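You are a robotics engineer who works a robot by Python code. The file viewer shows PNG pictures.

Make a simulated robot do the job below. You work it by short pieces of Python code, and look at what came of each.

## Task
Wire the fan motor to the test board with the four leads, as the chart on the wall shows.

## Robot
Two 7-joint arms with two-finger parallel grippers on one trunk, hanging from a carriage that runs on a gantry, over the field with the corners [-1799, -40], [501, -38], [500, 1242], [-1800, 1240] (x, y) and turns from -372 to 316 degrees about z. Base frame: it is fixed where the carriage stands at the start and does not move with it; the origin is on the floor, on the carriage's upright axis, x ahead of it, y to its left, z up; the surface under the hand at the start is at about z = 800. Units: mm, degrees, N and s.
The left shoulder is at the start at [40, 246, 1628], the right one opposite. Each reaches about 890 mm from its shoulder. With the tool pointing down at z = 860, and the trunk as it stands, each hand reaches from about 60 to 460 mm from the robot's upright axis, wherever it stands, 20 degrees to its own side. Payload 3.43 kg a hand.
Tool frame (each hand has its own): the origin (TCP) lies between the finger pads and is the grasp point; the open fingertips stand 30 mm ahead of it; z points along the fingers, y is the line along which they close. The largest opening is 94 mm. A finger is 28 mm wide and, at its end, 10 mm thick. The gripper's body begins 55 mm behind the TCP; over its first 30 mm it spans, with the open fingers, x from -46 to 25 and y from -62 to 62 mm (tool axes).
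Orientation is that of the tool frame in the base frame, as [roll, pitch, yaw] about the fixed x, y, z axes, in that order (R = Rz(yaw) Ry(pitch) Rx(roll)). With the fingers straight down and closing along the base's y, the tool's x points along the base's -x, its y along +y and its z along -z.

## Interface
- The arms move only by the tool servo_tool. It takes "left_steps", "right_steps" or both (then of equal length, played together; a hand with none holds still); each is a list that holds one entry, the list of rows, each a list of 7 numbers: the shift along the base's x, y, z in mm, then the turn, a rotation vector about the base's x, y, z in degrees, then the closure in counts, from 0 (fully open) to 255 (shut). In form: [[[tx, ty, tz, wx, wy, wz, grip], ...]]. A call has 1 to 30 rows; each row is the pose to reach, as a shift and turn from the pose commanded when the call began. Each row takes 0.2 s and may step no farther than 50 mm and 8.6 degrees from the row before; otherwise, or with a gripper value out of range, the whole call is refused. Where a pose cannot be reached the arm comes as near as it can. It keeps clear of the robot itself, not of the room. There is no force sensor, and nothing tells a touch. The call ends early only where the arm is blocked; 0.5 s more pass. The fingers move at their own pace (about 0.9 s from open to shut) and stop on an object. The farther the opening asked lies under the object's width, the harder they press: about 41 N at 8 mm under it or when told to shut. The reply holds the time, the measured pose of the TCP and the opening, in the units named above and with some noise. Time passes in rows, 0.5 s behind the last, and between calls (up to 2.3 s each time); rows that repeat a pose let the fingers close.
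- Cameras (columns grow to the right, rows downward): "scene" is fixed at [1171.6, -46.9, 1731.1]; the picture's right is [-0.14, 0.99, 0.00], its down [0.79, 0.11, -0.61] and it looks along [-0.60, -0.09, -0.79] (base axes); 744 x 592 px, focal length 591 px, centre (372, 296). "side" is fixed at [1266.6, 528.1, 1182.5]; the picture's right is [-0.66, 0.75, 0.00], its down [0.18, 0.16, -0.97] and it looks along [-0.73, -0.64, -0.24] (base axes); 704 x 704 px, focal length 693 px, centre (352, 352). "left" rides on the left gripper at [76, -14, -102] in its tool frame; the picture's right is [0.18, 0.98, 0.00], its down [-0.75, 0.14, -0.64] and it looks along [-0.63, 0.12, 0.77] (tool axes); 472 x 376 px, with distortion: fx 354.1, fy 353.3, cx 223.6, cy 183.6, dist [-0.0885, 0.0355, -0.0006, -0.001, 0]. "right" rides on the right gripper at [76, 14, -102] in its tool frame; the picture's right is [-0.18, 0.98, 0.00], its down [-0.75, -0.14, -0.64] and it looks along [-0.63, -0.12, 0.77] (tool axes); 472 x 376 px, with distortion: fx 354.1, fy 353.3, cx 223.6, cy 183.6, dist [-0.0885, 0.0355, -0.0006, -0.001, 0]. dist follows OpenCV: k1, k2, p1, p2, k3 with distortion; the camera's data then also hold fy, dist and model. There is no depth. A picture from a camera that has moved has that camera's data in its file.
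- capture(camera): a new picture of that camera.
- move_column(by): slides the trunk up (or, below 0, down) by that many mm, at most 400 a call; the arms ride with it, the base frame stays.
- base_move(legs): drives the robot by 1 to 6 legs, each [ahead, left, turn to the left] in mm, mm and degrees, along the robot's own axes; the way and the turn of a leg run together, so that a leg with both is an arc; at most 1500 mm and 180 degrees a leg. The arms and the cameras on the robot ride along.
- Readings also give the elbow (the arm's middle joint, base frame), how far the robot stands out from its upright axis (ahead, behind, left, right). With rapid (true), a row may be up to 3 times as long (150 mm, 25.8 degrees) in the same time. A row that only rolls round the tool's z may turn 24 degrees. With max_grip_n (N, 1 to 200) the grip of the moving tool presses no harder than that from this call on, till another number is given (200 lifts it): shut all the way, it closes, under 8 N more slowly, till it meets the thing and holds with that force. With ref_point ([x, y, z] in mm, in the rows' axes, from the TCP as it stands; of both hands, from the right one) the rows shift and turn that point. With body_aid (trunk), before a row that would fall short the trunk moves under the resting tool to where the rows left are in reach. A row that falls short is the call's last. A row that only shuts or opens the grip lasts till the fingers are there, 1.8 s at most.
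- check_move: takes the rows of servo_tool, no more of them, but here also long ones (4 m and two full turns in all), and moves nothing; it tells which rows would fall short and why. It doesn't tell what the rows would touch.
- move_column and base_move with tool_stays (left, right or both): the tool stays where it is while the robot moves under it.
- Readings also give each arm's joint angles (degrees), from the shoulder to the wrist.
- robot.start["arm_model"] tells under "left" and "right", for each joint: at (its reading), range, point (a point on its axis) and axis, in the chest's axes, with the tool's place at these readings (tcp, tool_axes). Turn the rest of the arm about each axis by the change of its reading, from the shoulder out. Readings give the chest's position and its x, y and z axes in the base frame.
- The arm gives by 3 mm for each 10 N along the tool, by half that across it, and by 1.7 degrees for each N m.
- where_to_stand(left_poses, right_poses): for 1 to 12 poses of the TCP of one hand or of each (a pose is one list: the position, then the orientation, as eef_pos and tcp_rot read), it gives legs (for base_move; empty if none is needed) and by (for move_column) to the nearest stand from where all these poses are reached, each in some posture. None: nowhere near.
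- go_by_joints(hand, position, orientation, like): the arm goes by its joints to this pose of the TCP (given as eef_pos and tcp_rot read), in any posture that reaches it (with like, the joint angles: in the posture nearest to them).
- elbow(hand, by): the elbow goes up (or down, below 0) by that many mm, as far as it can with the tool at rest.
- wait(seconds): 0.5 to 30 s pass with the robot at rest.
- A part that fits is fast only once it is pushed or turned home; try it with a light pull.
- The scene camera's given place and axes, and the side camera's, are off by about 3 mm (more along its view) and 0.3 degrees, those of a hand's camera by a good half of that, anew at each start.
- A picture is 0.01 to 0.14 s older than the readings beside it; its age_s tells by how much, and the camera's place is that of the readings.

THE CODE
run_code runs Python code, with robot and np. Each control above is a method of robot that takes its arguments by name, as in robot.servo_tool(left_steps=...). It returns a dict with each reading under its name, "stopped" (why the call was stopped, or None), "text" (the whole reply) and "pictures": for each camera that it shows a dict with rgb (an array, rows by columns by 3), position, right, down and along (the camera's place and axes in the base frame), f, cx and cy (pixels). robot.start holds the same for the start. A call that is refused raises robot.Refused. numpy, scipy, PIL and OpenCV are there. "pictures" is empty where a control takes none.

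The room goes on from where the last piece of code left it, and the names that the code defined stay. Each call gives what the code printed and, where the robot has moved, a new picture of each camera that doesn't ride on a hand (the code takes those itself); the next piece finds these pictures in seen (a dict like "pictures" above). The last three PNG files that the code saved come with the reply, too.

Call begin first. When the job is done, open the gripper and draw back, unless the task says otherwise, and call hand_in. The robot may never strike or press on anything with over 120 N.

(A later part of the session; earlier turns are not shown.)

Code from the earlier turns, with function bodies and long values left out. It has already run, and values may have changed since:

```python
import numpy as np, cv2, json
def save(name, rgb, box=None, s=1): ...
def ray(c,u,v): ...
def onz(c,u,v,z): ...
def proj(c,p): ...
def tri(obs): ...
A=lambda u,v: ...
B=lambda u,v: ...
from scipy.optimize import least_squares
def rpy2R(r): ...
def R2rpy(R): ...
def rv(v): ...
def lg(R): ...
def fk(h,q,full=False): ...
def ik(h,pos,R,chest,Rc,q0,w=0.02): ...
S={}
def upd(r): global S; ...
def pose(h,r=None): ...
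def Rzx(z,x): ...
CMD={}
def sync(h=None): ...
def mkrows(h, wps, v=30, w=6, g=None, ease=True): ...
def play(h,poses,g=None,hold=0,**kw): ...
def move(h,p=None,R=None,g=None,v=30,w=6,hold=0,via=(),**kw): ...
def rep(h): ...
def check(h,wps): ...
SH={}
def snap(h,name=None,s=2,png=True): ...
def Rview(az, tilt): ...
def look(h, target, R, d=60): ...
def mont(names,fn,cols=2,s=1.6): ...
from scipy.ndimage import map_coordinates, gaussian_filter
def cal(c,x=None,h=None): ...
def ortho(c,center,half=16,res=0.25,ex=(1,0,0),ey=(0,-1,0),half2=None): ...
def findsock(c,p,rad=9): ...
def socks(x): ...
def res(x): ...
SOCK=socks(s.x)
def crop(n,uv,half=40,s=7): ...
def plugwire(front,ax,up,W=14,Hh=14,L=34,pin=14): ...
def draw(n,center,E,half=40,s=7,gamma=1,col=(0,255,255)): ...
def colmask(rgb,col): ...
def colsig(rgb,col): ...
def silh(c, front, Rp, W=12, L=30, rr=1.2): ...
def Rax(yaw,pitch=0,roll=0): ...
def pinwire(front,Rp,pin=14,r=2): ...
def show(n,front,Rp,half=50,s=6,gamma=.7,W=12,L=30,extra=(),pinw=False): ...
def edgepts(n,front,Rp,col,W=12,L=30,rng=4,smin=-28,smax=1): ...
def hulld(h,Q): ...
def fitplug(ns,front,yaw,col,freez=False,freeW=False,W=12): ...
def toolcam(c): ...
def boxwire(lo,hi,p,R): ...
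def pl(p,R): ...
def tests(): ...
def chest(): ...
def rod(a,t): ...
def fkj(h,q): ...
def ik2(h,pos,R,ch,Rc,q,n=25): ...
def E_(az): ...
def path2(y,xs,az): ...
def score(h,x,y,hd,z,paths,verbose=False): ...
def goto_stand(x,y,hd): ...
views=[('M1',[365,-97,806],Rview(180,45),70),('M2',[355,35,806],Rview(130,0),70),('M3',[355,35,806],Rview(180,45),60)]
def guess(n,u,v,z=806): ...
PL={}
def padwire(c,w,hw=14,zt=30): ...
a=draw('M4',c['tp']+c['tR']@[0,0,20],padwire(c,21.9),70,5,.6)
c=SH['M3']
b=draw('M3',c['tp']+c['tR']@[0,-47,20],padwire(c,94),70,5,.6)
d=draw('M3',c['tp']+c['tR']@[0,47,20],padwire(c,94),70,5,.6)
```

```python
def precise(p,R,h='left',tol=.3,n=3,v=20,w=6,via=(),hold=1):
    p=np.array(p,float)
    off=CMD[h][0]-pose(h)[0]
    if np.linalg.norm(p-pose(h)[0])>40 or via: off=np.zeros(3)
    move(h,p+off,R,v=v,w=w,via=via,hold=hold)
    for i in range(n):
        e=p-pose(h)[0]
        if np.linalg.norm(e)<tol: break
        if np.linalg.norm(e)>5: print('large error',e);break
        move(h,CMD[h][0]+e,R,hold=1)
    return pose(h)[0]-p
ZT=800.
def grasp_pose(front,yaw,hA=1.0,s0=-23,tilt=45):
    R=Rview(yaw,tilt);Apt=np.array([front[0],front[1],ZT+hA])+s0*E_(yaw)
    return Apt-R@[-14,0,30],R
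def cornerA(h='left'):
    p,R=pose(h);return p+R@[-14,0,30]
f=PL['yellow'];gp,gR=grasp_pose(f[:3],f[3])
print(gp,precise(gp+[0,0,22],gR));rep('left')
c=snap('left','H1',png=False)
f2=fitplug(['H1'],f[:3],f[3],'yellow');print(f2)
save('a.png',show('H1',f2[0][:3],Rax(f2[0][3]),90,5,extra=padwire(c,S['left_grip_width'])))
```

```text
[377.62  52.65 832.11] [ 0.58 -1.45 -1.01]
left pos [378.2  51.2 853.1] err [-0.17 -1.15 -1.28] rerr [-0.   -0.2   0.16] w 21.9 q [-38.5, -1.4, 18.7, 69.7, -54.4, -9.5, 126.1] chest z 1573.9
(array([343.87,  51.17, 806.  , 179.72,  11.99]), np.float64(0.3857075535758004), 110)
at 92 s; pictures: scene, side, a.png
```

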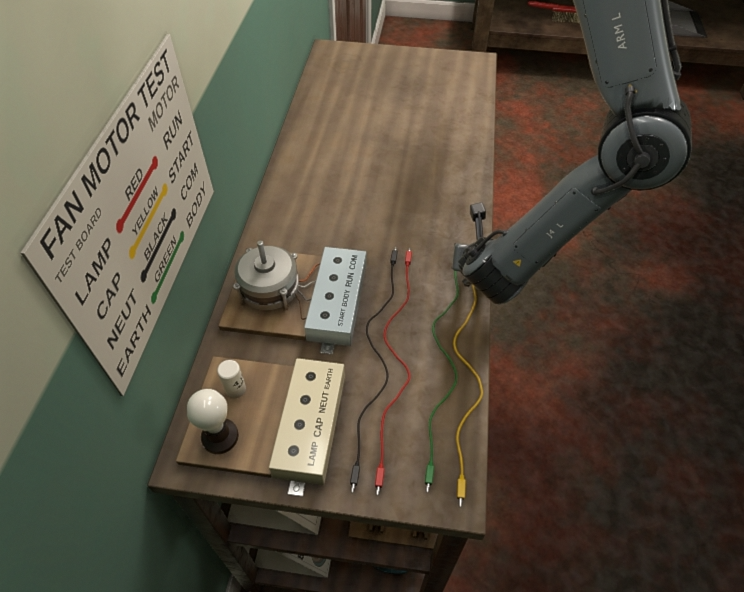

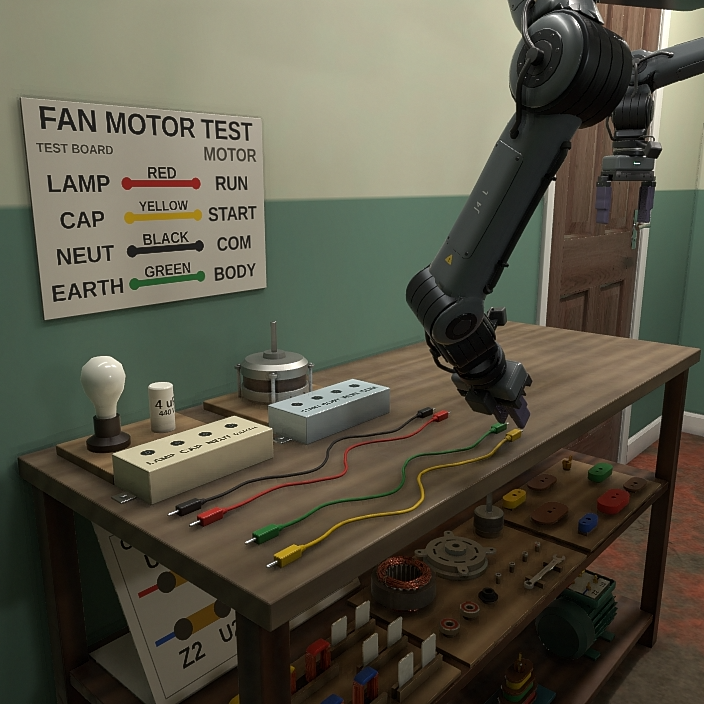

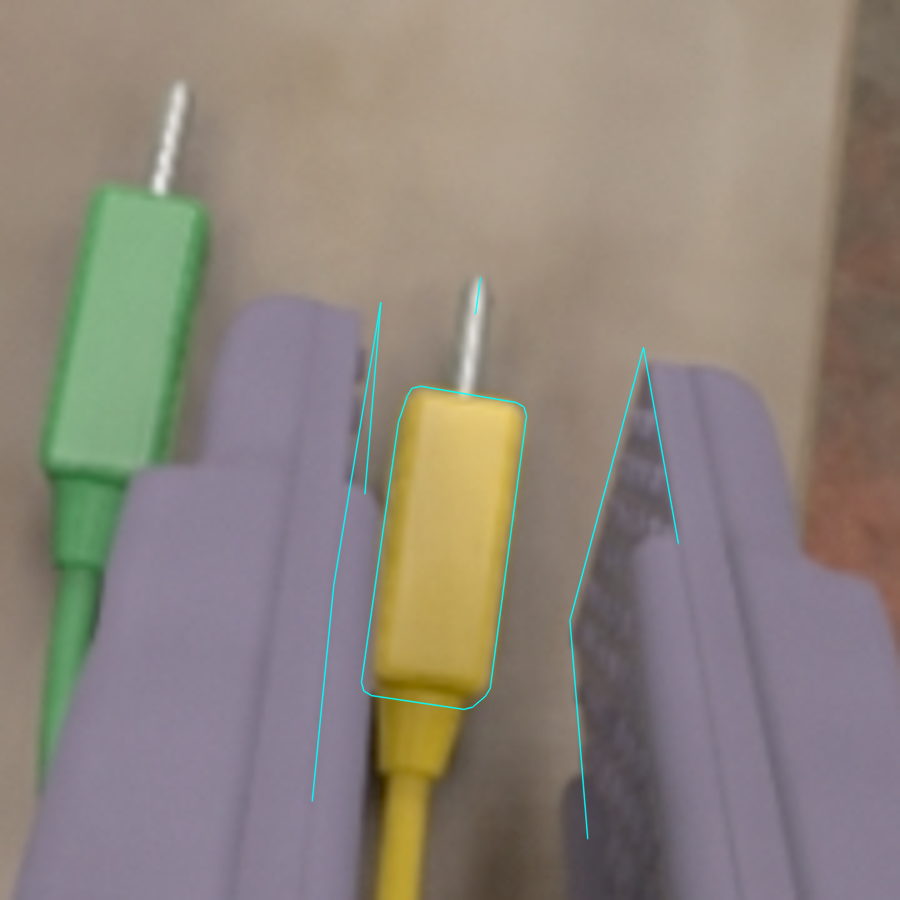

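```python
def camtcp(c):
    h=c['h'];d=np.array(c['position'])-c['tp'];return c['tR'].T@d
print([ (n,camtcp(SH[n])) for n in['L1','L7','M3','M4','H1']])
for i in range(3):
    upd(robot.wait(seconds=.5));print('wait',S['clock'],pose('left')[0]-CMD['left'][0],S['left_tcp_rot'],camtcp(snap('left')))
for i in range(4):
    move('left',hold=1);print('zero',S['clock'],pose('left')[0]-CMD['left'][0],S['left_tcp_rot'],camtcp(snap('left')),S['left_joint angles'])
for d in([0,1,0],[0,1,0],[0,-1,0],[0,-1,0],[0,0,1],[0,0,-1]):
    move('left',CMD['left'][0]+d,hold=1);print(d,S['clock'],pose('left')[0],pose('left')[0]-CMD['left'][0],camtcp(snap('left')))
```

```text
[('L1', array([  75.1 ,  -15.06, -103.05])), ('L7', array([  76.56,  -14.57, -103.75])), ('M3', array([  76.62,  -14.2 , -101.25])), ('M4', array([  76.58,  -14.2 , -101.38])), ('H1', array([  76.01,  -14.6 , -103.36]))]
wait 92.4 [-0.17 -0.95 -1.28] [-180.0, -44.8, 180.0] [  75.87  -14.7  -103.36]
wait 92.9 [-0.17 -0.95 -1.28] [-180.0, -44.8, 180.0] [  75.87  -14.7  -103.36]
wait 93.4 [-0.17 -0.95 -1.28] [-180.0, -44.8, 180.0] [  75.87  -14.7  -103.36]
zero 93.8 [-0.17 -0.95 -1.28] [-180.0, -44.8, 180.0] [  75.87  -14.7  -103.36] [-38.5, -1.4, 18.7, 69.7, -54.4, -9.5, 126.1]
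zero 94.3 [-0.17 -0.95 -1.28] [-180.0, -44.8, 180.0] [  75.87  -14.7  -103.36] [-38.5, -1.4, 18.7, 69.7, -54.4, -9.5, 126.1]
zero 94.8 [-0.17 -0.95 -1.28] [-180.0, -44.8, 180.0] [  75.87  -14.7  -103.36] [-38.5, -1.4, 18.7, 69.7, -54.4, -9.5, 126.1]
zero 95.3 [-0.17 -0.95 -1.28] [-180.0, -44.8, 180.0] [  75.87  -14.7  -103.36] [-38.5, -1.4, 18.7, 69.7, -54.4, -9.5, 126.1]
[0, 1, 0] 95.8 [378.   52.5 854.2] [-0.37 -0.85 -0.18] [  76.71  -14.5  -105.06]
[0, 1, 0] 96.4 [378.5  53.7 854.6] [ 0.13 -0.65  0.22] [  76.22  -15.3  -103.43]
[0, -1, 0] 96.9 [378.2  54.4 853.5] [-0.17  1.05 -0.88] [  75.59  -15.4  -101.66]
[0, -1, 0] 97.3 [379.   52.6 855.3] [0.63 0.25 0.92] [  75.94  -15.1  -102.3 ]
[0, 0, 1] 97.8 [379.   52.9 855.3] [ 0.63  0.55 -0.08] [  75.94  -15.1  -102.3 ]
[0, 0, -1] 98.5 [379.5  51.5 854.7] [ 1.13 -0.85  0.32] [  75.94  -14.8  -102.44]
at 99 s; pictures: scene, side
```

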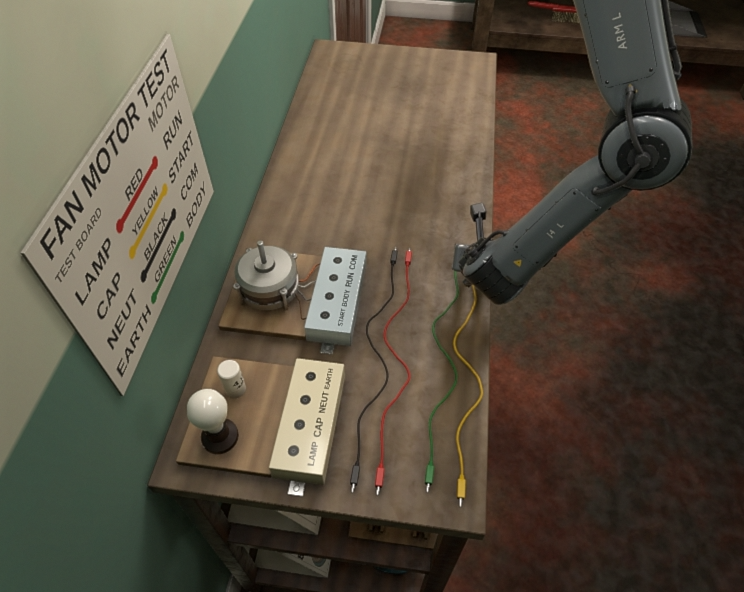

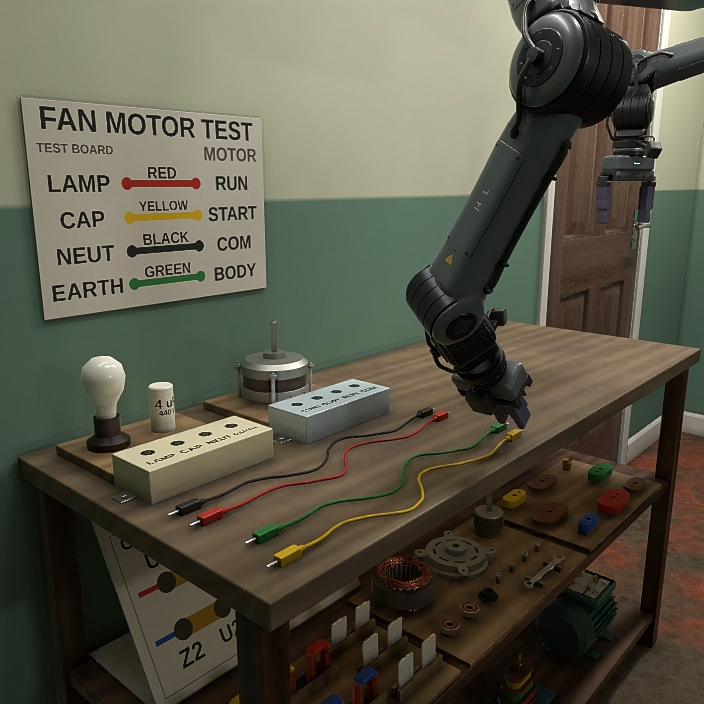

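```python
CT={}
for h in('left','right'):
    L=[toolcam(c) for n,c in SH.items() if c.get('h')==h]
    pos=np.mean([c['position'] for c in L],0);M=np.mean([np.c_[c['right'],c['down'],c['along']] for c in L],0);U,_,Vt=np.linalg.svd(M);M=U@Vt
    print(h,len(L),pos,np.std([c['position'] for c in L],0));print(M.round(4).tolist());CT[h]=(pos,M)
CT['left']=(np.array([76,-14.2,-102.]),CT['left'][1])
def camat(c,p,R):
    d=dict(c);t,M=CT[c['h']];d['position']=p+R@t;d['right'],d['down'],d['along']=(R@M).T;d['tp'],d['tR']=np.array(p),R;return d
def csnap(name,h='left'):
    c=snap(h);c['given']={k:c[k] for k in('position','right','down','along','tp','tR')};SH[name]=camat(c,*CMD[h]);return SH[name]
for d in([0,0,0],[0,.5,0],[0,.5,0],[0,-.5,0],[0,-.5,0],[.5,0,0],[.5,0,0],[-.5,0,0],[-.5,0,0],[0,0,5],[0,0,-5],[0,0,-5],[0,0,-5]):
    move('left',CMD['left'][0]+d,hold=1);csnap('t');f2=fitplug(['t'],f2[0][:3],f2[0][3],'yellow')
    print(d,pose('left')[0]-CMD['left'][0],f2[0])
```

```text
left 15 [  75.8   -14.53 -101.91] [0.82 0.78 1.04]
[[0.1845, -0.7532, -0.6314], [0.9828, 0.1415, 0.1183], [0.0003, -0.6424, 0.7664]]
right 5 [  76.03   13.61 -103.43] [1.69 0.71 0.2 ]
[[-0.1839, -0.7542, -0.6304], [0.9829, -0.1413, -0.1178], [-0.0002, -0.6413, 0.7673]]
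[0, 0, 0] [ 1.13 -0.65  0.32] [342.24  51.95 806.   179.11  12.  ]
[0, 0.5, 0] [ 1.13 -1.15  0.32] [342.26  52.41 806.   179.24  12.  ]
[0, 0.5, 0] [ 1.63  1.35 -1.48] [342.38  51.87 806.   179.27  12.  ]
[0, -0.5, 0] [ 0.53 -0.25 -0.68] [342.31  52.42 806.   179.17  12.  ]
[0, -0.5, 0] [ 0.63  0.15 -0.68] [342.24  51.95 806.   179.3   11.99]
[0.5, 0, 0] [ 0.93 -1.25 -0.28] [341.49  52.75 806.   179.77  11.99]
[0.5, 0, 0] [ 0.23 -1.25 -0.38] [342.06  52.74 806.   179.88  11.99]
[-0.5, 0, 0] [-0.67 -0.95  0.12] [342.6   52.9  806.   179.73  11.99]
[-0.5, 0, 0] [-0.17 -1.05  0.12] [342.13  52.95 806.   179.83  11.99]
[0, 0, 5] [0.83 0.75 0.62] [342.31  52.19 806.   178.95  12.  ]
[0, 0, -5] [ 1.93 -1.05  0.62] [342.27  52.58 806.   179.9   11.99]
[0, 0, -5] [ 1.43  0.55 -0.48] [342.12  52.14 806.   179.84  11.98]
[0, 0, -5] [-0.37  0.45  1.02] [342.6   52.32 806.   179.7   11.86]
at 105 s; pictures: scene, side
```

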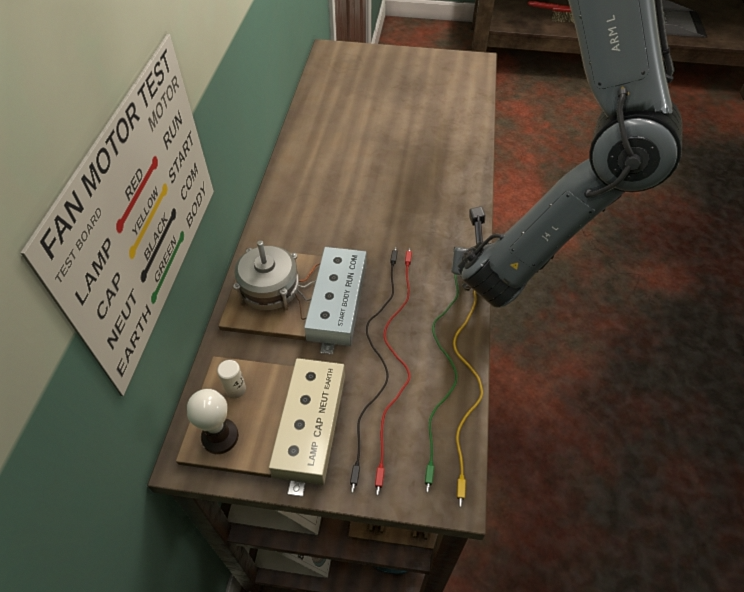

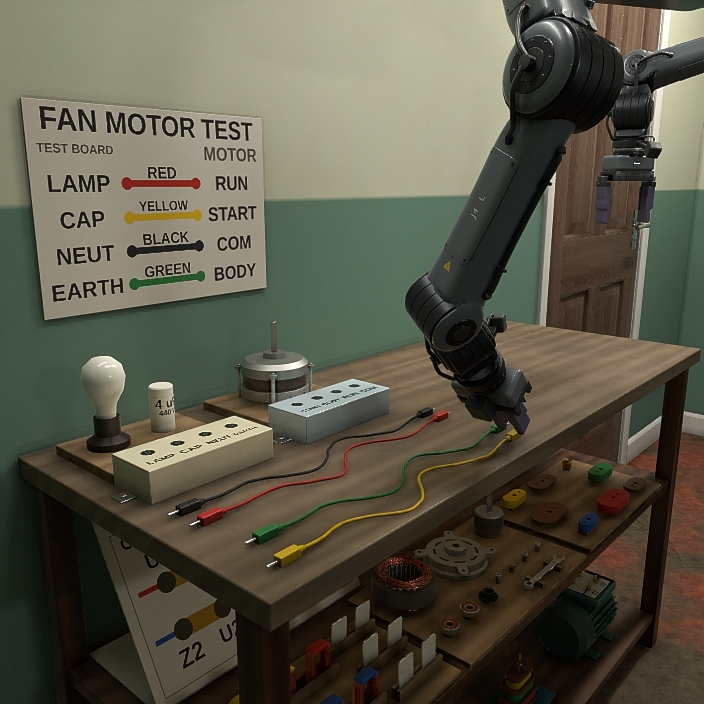

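```python
def track(c0,c1,zp=803):
    # translation of the camera between two same-orientation pictures, from flow of static things on the bench
    g0=cv2.cvtColor(c0['rgb'],cv2.COLOR_RGB2GRAY);g1=cv2.cvtColor(c1['rgb'],cv2.COLOR_RGB2GRAY)
    m=np.zeros_like(g0);m[5:195,5:-5]=255;m[70:,135:325]=0
    p0=cv2.goodFeaturesToTrack(cv2.GaussianBlur(g0,(0,0),1),60,0.02,8,mask=m)
    p1,st,_=cv2.calcOpticalFlowPyrLK(g0,g1,p0,None,winSize=(17,17),maxLevel=2)
    W=np.array([onz(c0,*p,zp) for p in p0[:,0]]);ok=(st[:,0]==1)&(W[:,1]<80)&(W[:,1]>-160)
    s=least_squares(lambda d:(proj(c0,W[ok]-d)-p1[ok,0]).ravel(),[0,0,0],loss='soft_l1',f_scale=.2)
    return s.x,ok.sum(),np.median(np.abs(s.fun))
gp,gR=grasp_pose([342.3,52.3],179.8,hA=4)
move('left',gp,gR,v=5,hold=1);c0=csnap('t0');rep('left')
for k in range(1,8):
    move('left',gp-[0,0,k],hold=1);c1=csnap('t1');d=track(cal(c0),cal(c1));print(4-k,d,pose('left')[0]-CMD['left'][0])
    if d[0][2]>-k+1.3: break
save('a.png',np.hstack([c0['rgb'],c1['rgb']]),None,1.7)
```

```text
left pos [376.4  53.4 834.7] err [-0.21  1.22 -0.41] rerr [-0.  -0.1  0.1] w 21.9 q [-35.2, -0.5, 17.9, 62.9, -53.2, -7.3, 123.5] chest z 1573.9
3 (array([ 0.01, -0.23, -1.02]), np.int64(6), np.float64(0.0452173086730383)) [-0.31  0.12 -0.71]
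2 (array([ 0.53,  0.07, -1.61]), np.int64(6), np.float64(0.16729956587616357)) [ 1.69 -0.18 -0.71]
1 (array([ 0.2 ,  0.13, -3.3 ]), np.int64(6), np.float64(0.1233182860063664)) [-0.01 -0.08 -0.81]
0 (array([-0.47,  0.17, -2.76]), np.int64(6), np.float64(0.050834933454623865)) [ 0.49  0.62 -0.11]
-1 (array([-0.35,  0.21, -2.46]), np.int64(6), np.float64(0.061631107932598184)) [0.49 0.62 0.89]
at 109 s; pictures: scene, side, a.png
```

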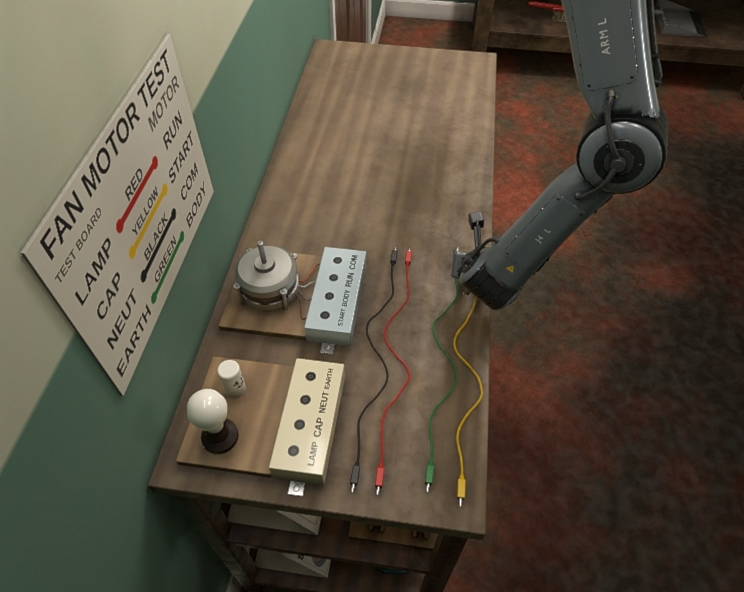

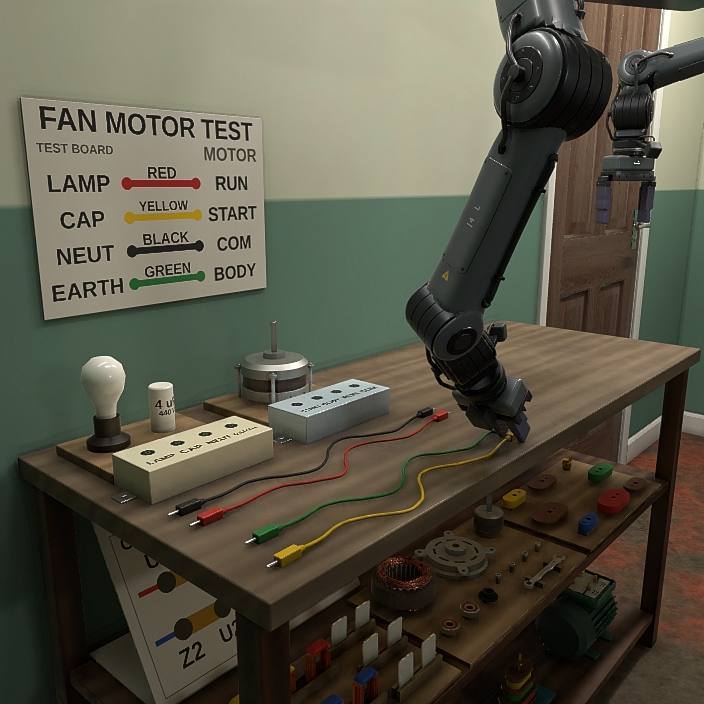

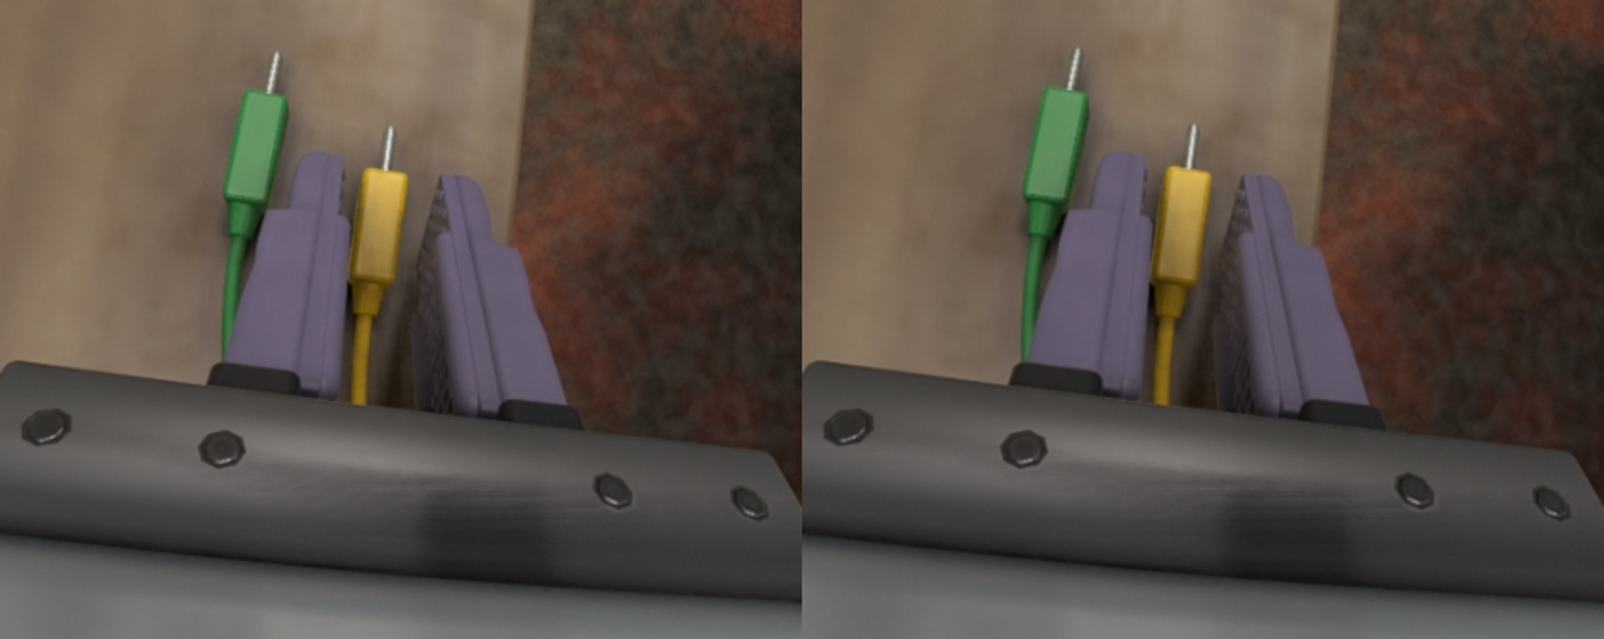

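```python
move('left',gp-[0,0,2.3],hold=1);csnap('G0')
move('left',g=255,hold=5);rep('left');csnap('G1')
fa=fitplug(['G0'],[342.3,52.3,806.7],179.8,'yellow');print(fa)
GP=CMD['left']
move('left',CMD['left'][0]+[0,0,25],v=8,hold=1);rep('left');csnap('G2')
def intool(p,R,front,Rp): return R.T@(np.array(front)-p),R.T@Rp
def inworld(p,R,ft,Rt): return p+R@ft,R@Rt
ft,Rt=intool(*GP,fa[0][:3],Rax(fa[0][3]));print(ft,R2rpy(Rt))
save('a.png',np.hstack([show(n,*inworld(SH[n]['tp'],SH[n]['tR'],ft,Rt),60,5) for n in['G0','G1','G2']]))
```

```text
left pos [376.3  52.2 831.6] err [-0.31  0.02 -1.21] rerr [-0.  -0.2  0.2] w 10.7 q [-34.8, -0.4, 17.7, 62.0, -52.9, -7.1, 123.2] chest z 1573.9
(array([343.57,  52.14, 806.7 , 179.06,  12.  ]), np.float64(0.6899499341832713), 132)
left pos [376.1  52.4 858.1] err [-0.51  0.22  0.29] rerr [-0.  -0.2  0.2] w 10.7 q [-39.1, -1.9, 18.8, 70.9, -54.4, -10.1, 126.4] chest z 1573.9
[ 4.9  -0.16 41.83] [179.26 -45.     1.04]
at 112 s; pictures: scene, side, a.png
```

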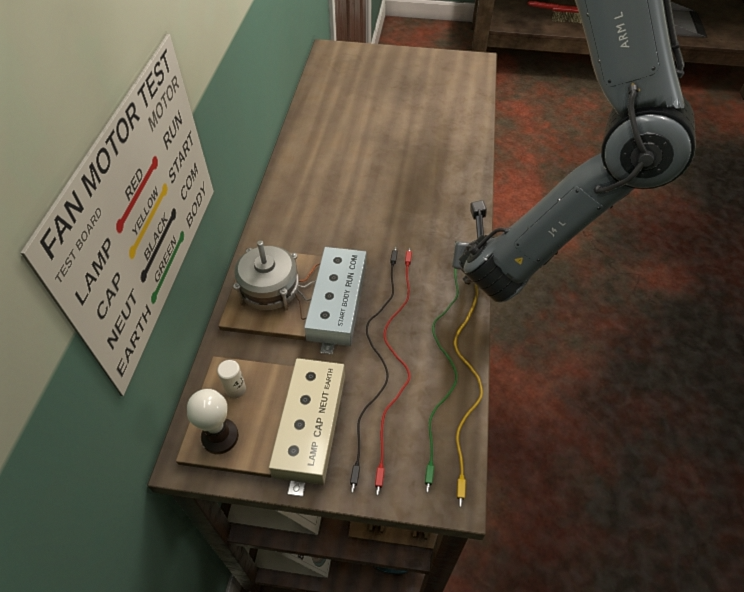

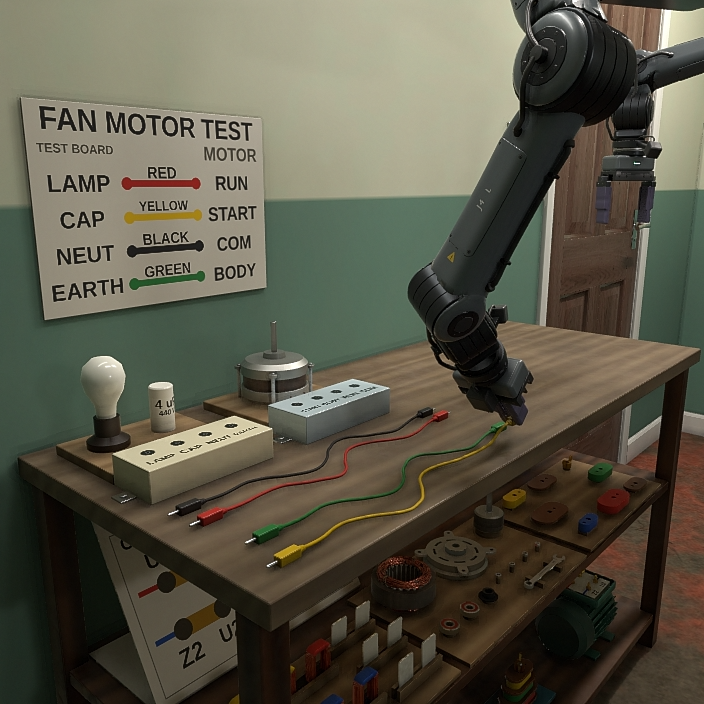

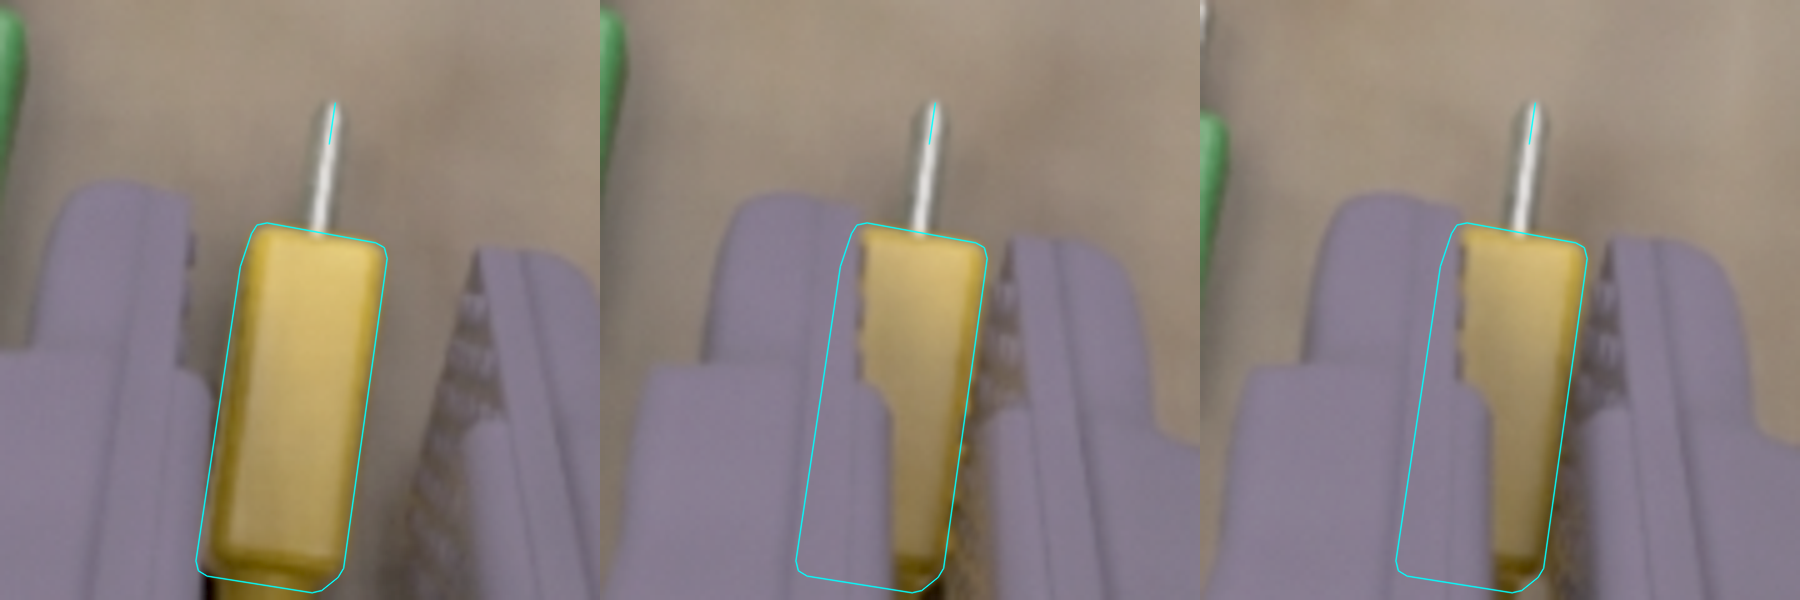

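```python
Rt=np.array([[.7071,0,.7071],[0,-1,0],[.7071,0,-.7071]]).T
Rt=np.c_[[.7071,0,.7071],np.cross([.7071,0,-.7071],[.7071,0,.7071]),[.7071,0,-.7071]]
TIP=ft+14*Rt[:,0];print(TIP)
def tp(tip,R): return (np.array(tip,float)-R@TIP,R)
Ri=Rview(180,-45);print(Ri@Rt[:,0])
way=[tp([370,30,910],Rview(180,30)),tp([450,-100,920],Rview(180,-5)),tp([530,-200,895],Rview(180,-40)),tp(SOCK['START']+[0,0,25],Ri)]
check('left',way+[tp(SOCK['START']+[0,0,-18],Ri)])
move('left',*way[1],via=way[:1],v=15,w=4);rep('left')
a=snap('side');b=snap('scene')
move('left',*way[3],via=way[2:3],v=15,w=4,hold=2);rep('left')
csnap('I0');save('a.png',SH['I0']['rgb'],None,2.2);save('b.png',a['rgb'],(100,200,650,620),2)
```

```text
[14.8  -0.16 51.73]
[-0.  0. -1.]
every row is in reach
left pos [460.1 -99.7 974.8] err [-0.13  0.14  1.98] rerr [ 0.1   0.1  -0.09] w 10.7 q [-42.8, 6.3, 8.0, 114.1, -20.1, -73.4, 136.8] chest z 1573.7
left pos [ 527.4 -216.4  918.3] err [-0.26  0.94  0.93] rerr [-0.14  0.3   0.06] w 10.7 q [-8.8, 30.9, -29.7, 78.5, -3.3, -94.2, 151.9] chest z 1573.7
at 119 s; pictures: scene, side, a.png, b.png
```

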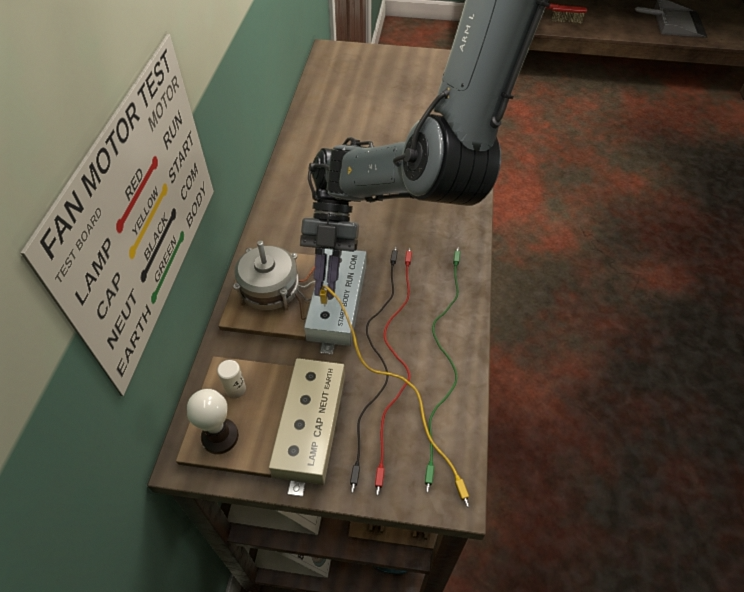

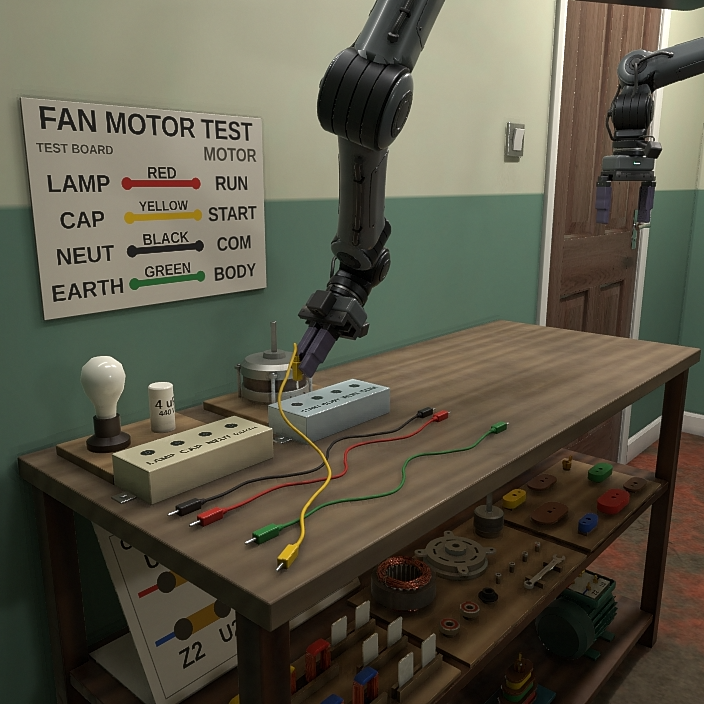

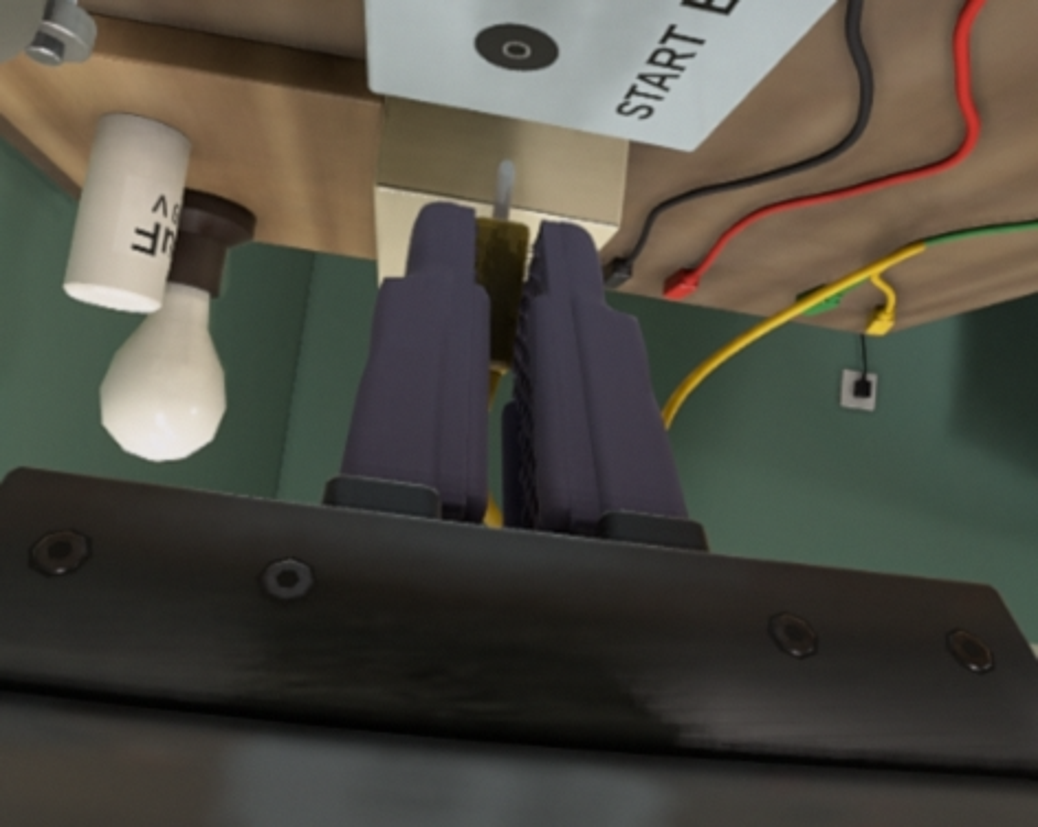

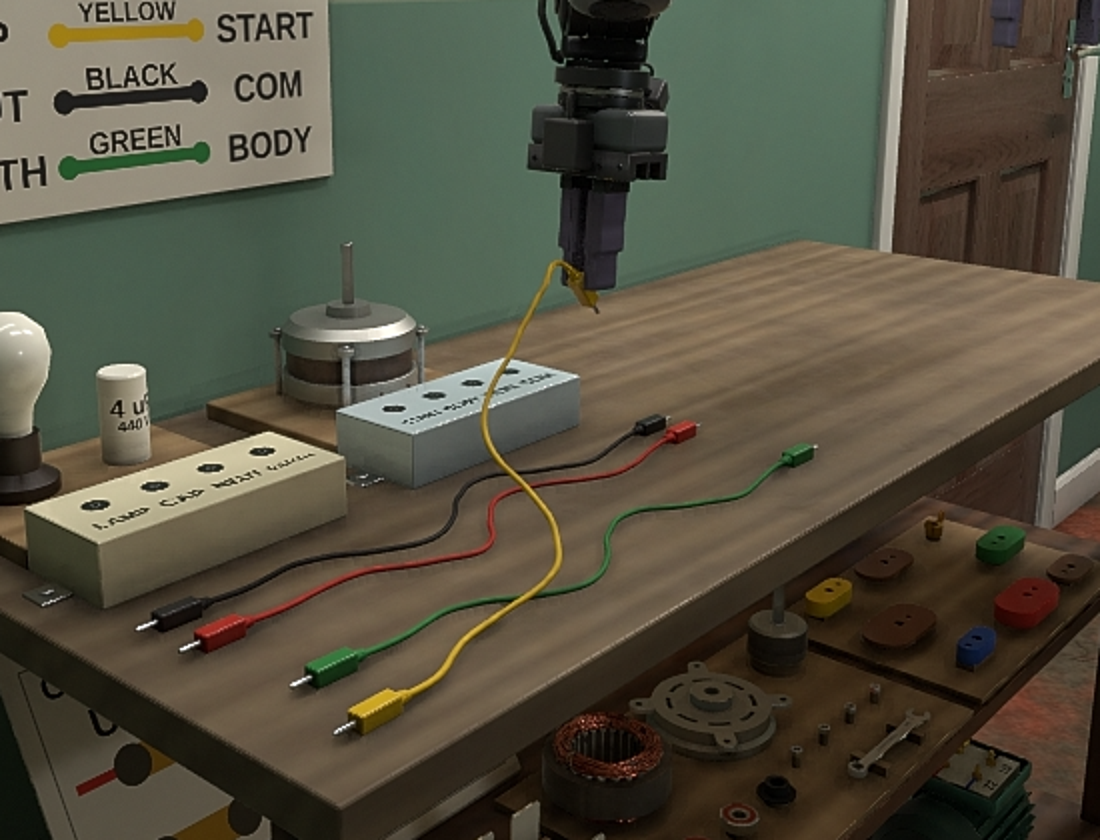

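```python
def tipw(c): return c['tp']+c['tR']@TIP
def inhand(n,half=45,s=6,extra=(),gamma=.6):
    c=SH[n];return show(n,c['tp']+c['tR']@ft,c['tR']@Rt,half,s,gamma,extra=extra)
obs=[]
for i,d in enumerate([[0,0,25],[-45,0,25],[-45,25,25],[0,20,20],[0,-15,20],[0,0,14]]):
    move('left',*tp(SOCK['START']+d,Ri),v=10,hold=1);c=cal(csnap('I%d'%i))
    for k in('START','BODY'):
        f=findsock(c,SOCK[k]*[1,1,0]+[0,0,845.3])
        if f and f[2]<.35: print(d,k,f);obs.append((k,c,f[0]))
    print('   err',pose('left')[0]-CMD['left'][0])
s=least_squares(lambda x:np.concatenate([proj(c,x-[45*(k=='BODY'),0,0])-uv for k,c,uv in obs]),SOCK['START']);print(s.x,s.fun)
save('a.png',np.hstack([inhand('I0',70,5),inhand('I5',70,5)]))
```

```text
[0, 0, 25] START (array([234.93,  21.13]), np.float64(8.928067892474626), np.float64(0.06684705514093237), array([ 553.02, -218.56,  845.3 ]))
   err [-0.56  0.64  0.83]
[-45, 0, 25] START (array([223.83,  61.31]), np.float64(8.879715821602476), np.float64(0.07612747458120268), array([ 552.3 , -217.77,  845.3 ]))
[-45, 0, 25] BODY (array([236.52,  21.49]), np.float64(8.969928548352673), np.float64(0.06451706121463616), array([ 508.07, -217.8 ,  845.3 ]))
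   err [-0.16 -1.96 -0.47]
[-45, 25, 25] START (array([182.88,  53.08]), np.float64(8.82714683368433), np.float64(0.07184216090401366), array([ 551.11, -216.77,  845.3 ]))
   err [-0.06 -0.66 -0.07]
[0, 20, 20] START (array([191.63,  22.09]), np.float64(8.899956020766675), np.float64(0.06446603616325433), array([ 552.16, -218.  ,  845.3 ]))
   err [ 0.84  0.24 -0.07]
[0, -15, 20] START (array([265.77,  36.29]), np.float64(8.882063897677936), np.float64(0.08804819271561394), array([ 552.09, -218.55,  845.3 ]))
   err [0.54 1.34 0.93]
[0, 0, 14] START (array([234.1 ,  43.58]), np.float64(8.97041015811662), np.float64(0.07369336222834691), array([ 553.1 , -217.56,  845.3 ]))
   err [ 0.84 -0.26  0.83]
[ 556.4  -217.66  843.17] [ 1.25  0.02 -0.28 -0.43 -0.34 -0.34 -1.16  0.33  0.97  0.73  0.06  0.64 -0.78 -0.96]
at 126 s; pictures: scene, side, a.png
```

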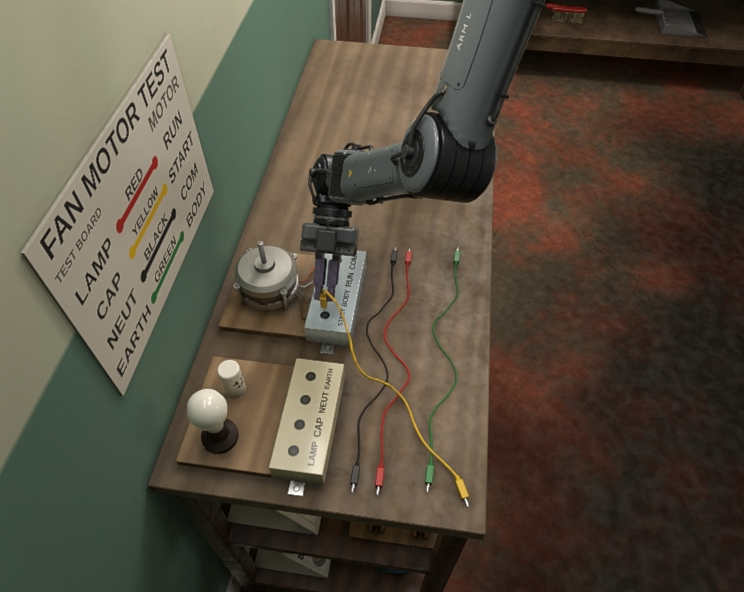

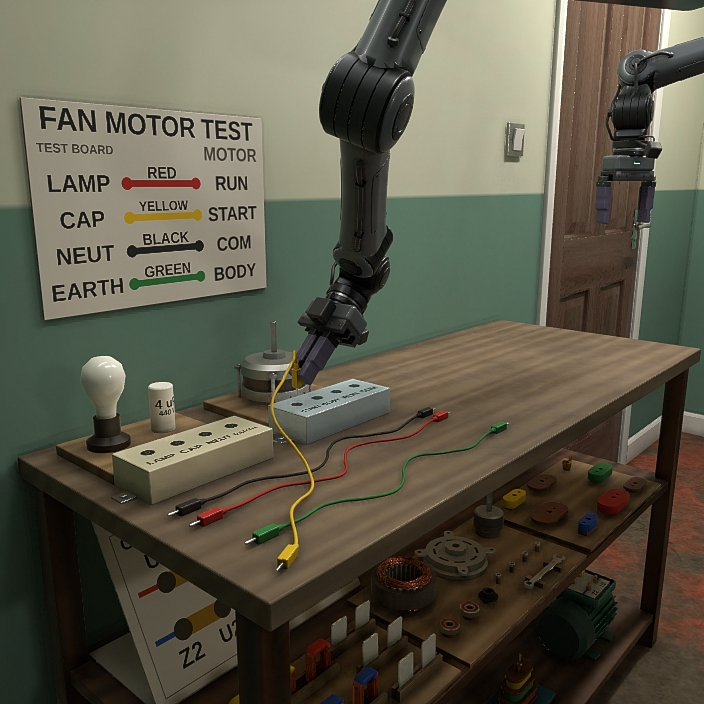

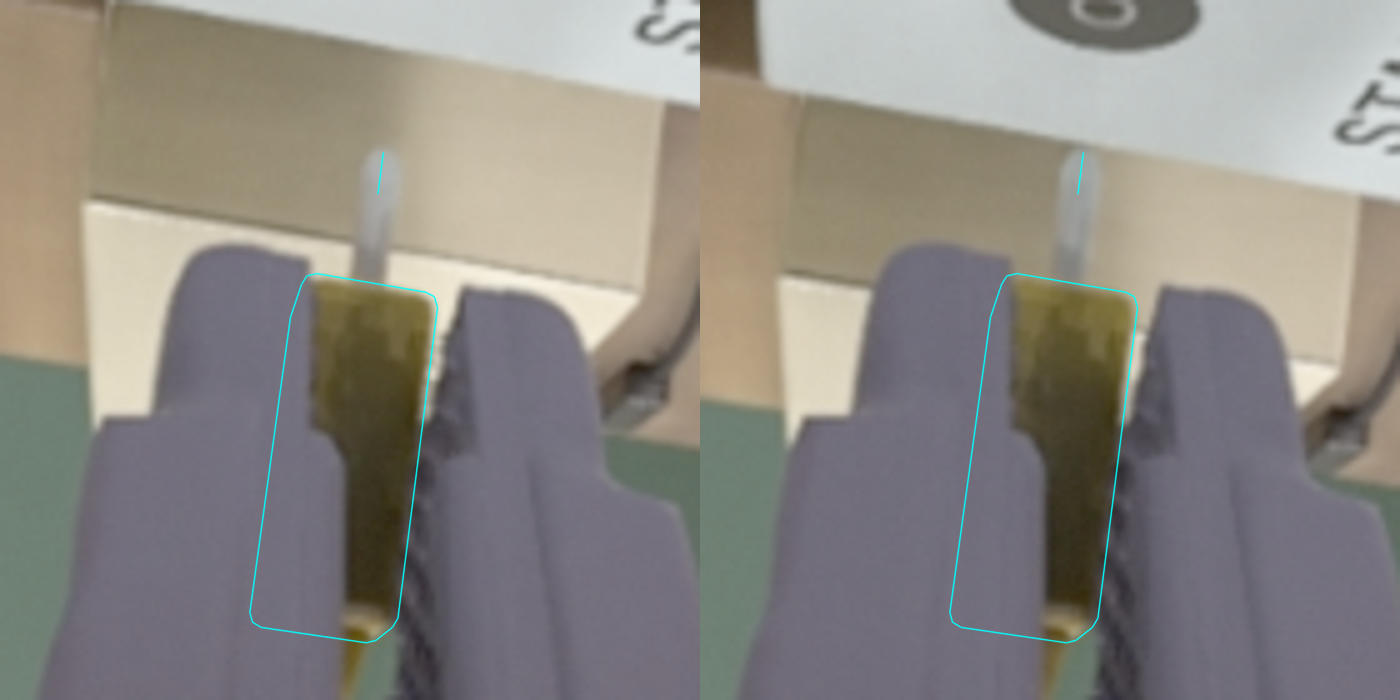

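```python
ZS=844.8
def ringfit(c,p,rr=2.9):
    # centre of socket from disc edge, tolerant of the pin covering the far side
    g=c['rgb'].astype(float).mean(2);q=np.array(p,float)
    toward=c['position']-q;toward[2]=0;toward/=np.linalg.norm(toward)
    for it in range(3):
        rs=np.arange(5.5,13,.1);E=[]
        for t in np.linspace(0,2*np.pi,60,endpoint=False):
            e=np.array([np.cos(t),np.sin(t),0])
            if e@toward<-.85: continue
            w=proj(c,q+rs[:,None]*e);v=map_coordinates(g,[w[:,1],w[:,0]],order=3,mode='nearest',prefilter=False)
            lo,hi=v[:10].mean(),v[-10:].mean()
            if hi-lo<30: continue
            E.append(q+rs[np.argmax(v>(lo+hi)/2)]*e)
        E=np.array(E)
        s=least_squares(lambda x:np.hypot(E[:,0]-x[0],E[:,1]-x[1])-8.92,q[:2],loss='soft_l1',f_scale=.15)
        q=np.array([*s.x,q[2]])
    return q,np.median(np.abs(s.fun)),len(E)
def meas(k,name):
    c=cal(csnap(name));q,e,n=ringfit(c,[*SOCK[k][:2],ZS]);d=tipw(c)-q
    print(name,'sock',q,round(e,2),n,'tip-sock',d,'readerr',pose('left')[0]-CMD['left'][0],S['left_grip_width']);return q,d
def circ(q,r):
    t=np.linspace(0,2*np.pi,25);Q=q+r*np.c_[np.cos(t),np.sin(t),0*t];return list(zip(Q[:-1],Q[1:]))
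def zoom(n,ctr,half=30,s=9,gamma=.6,E=()): return draw(n,ctr,list(E),half,s,gamma)
move('left',*tp([553.9,-217.9,ZS+3],Ri),v=5,hold=1);q,d=meas('START','J0')
for i in range(2):
    if np.hypot(*d[:2])<.3: break
    move('left',CMD['left'][0]-[d[0],d[1],0],hold=1);q,d=meas('START','J0')
move('left',CMD['left'][0]-[0,0,2.5],v=2.5,hold=1);q,d=meas('START','J1')
move('left',CMD['left'][0]-[0,0,3],v=1.5,hold=1);q,d=meas('START','J2')
save('a.png',np.hstack([zoom(n,q+[0,0,4]) for n in('J0','J1','J2')]))
```

```text
J0 sock [ 555.06 -217.91  844.8 ] 0.18 49 tip-sock [-1.16  0.01  3.  ] readerr [-0.09 -0.06  0.56] 10.7
J0 sock [ 555.72 -218.03  844.8 ] 0.18 49 tip-sock [-0.66  0.13  3.  ] readerr [ 0.05  1.85 -0.74] 10.7
J0 sock [ 552.97 -218.43  844.8 ] 0.07 49 tip-sock [2.74 0.4  3.  ] readerr [0.2  1.08 0.96] 10.7
J1 sock [ 554.4  -218.36  844.8 ] 0.17 49 tip-sock [1.31 0.33 0.5 ] readerr [ 0.1   1.88 -0.34] 10.7
J2 sock [ 550.95 -218.34  844.8 ] 0.09 49 tip-sock [ 4.76  0.31 -2.5 ] readerr [-0.3   0.18  0.96] 10.7
at 129 s; pictures: scene, side, a.png
```

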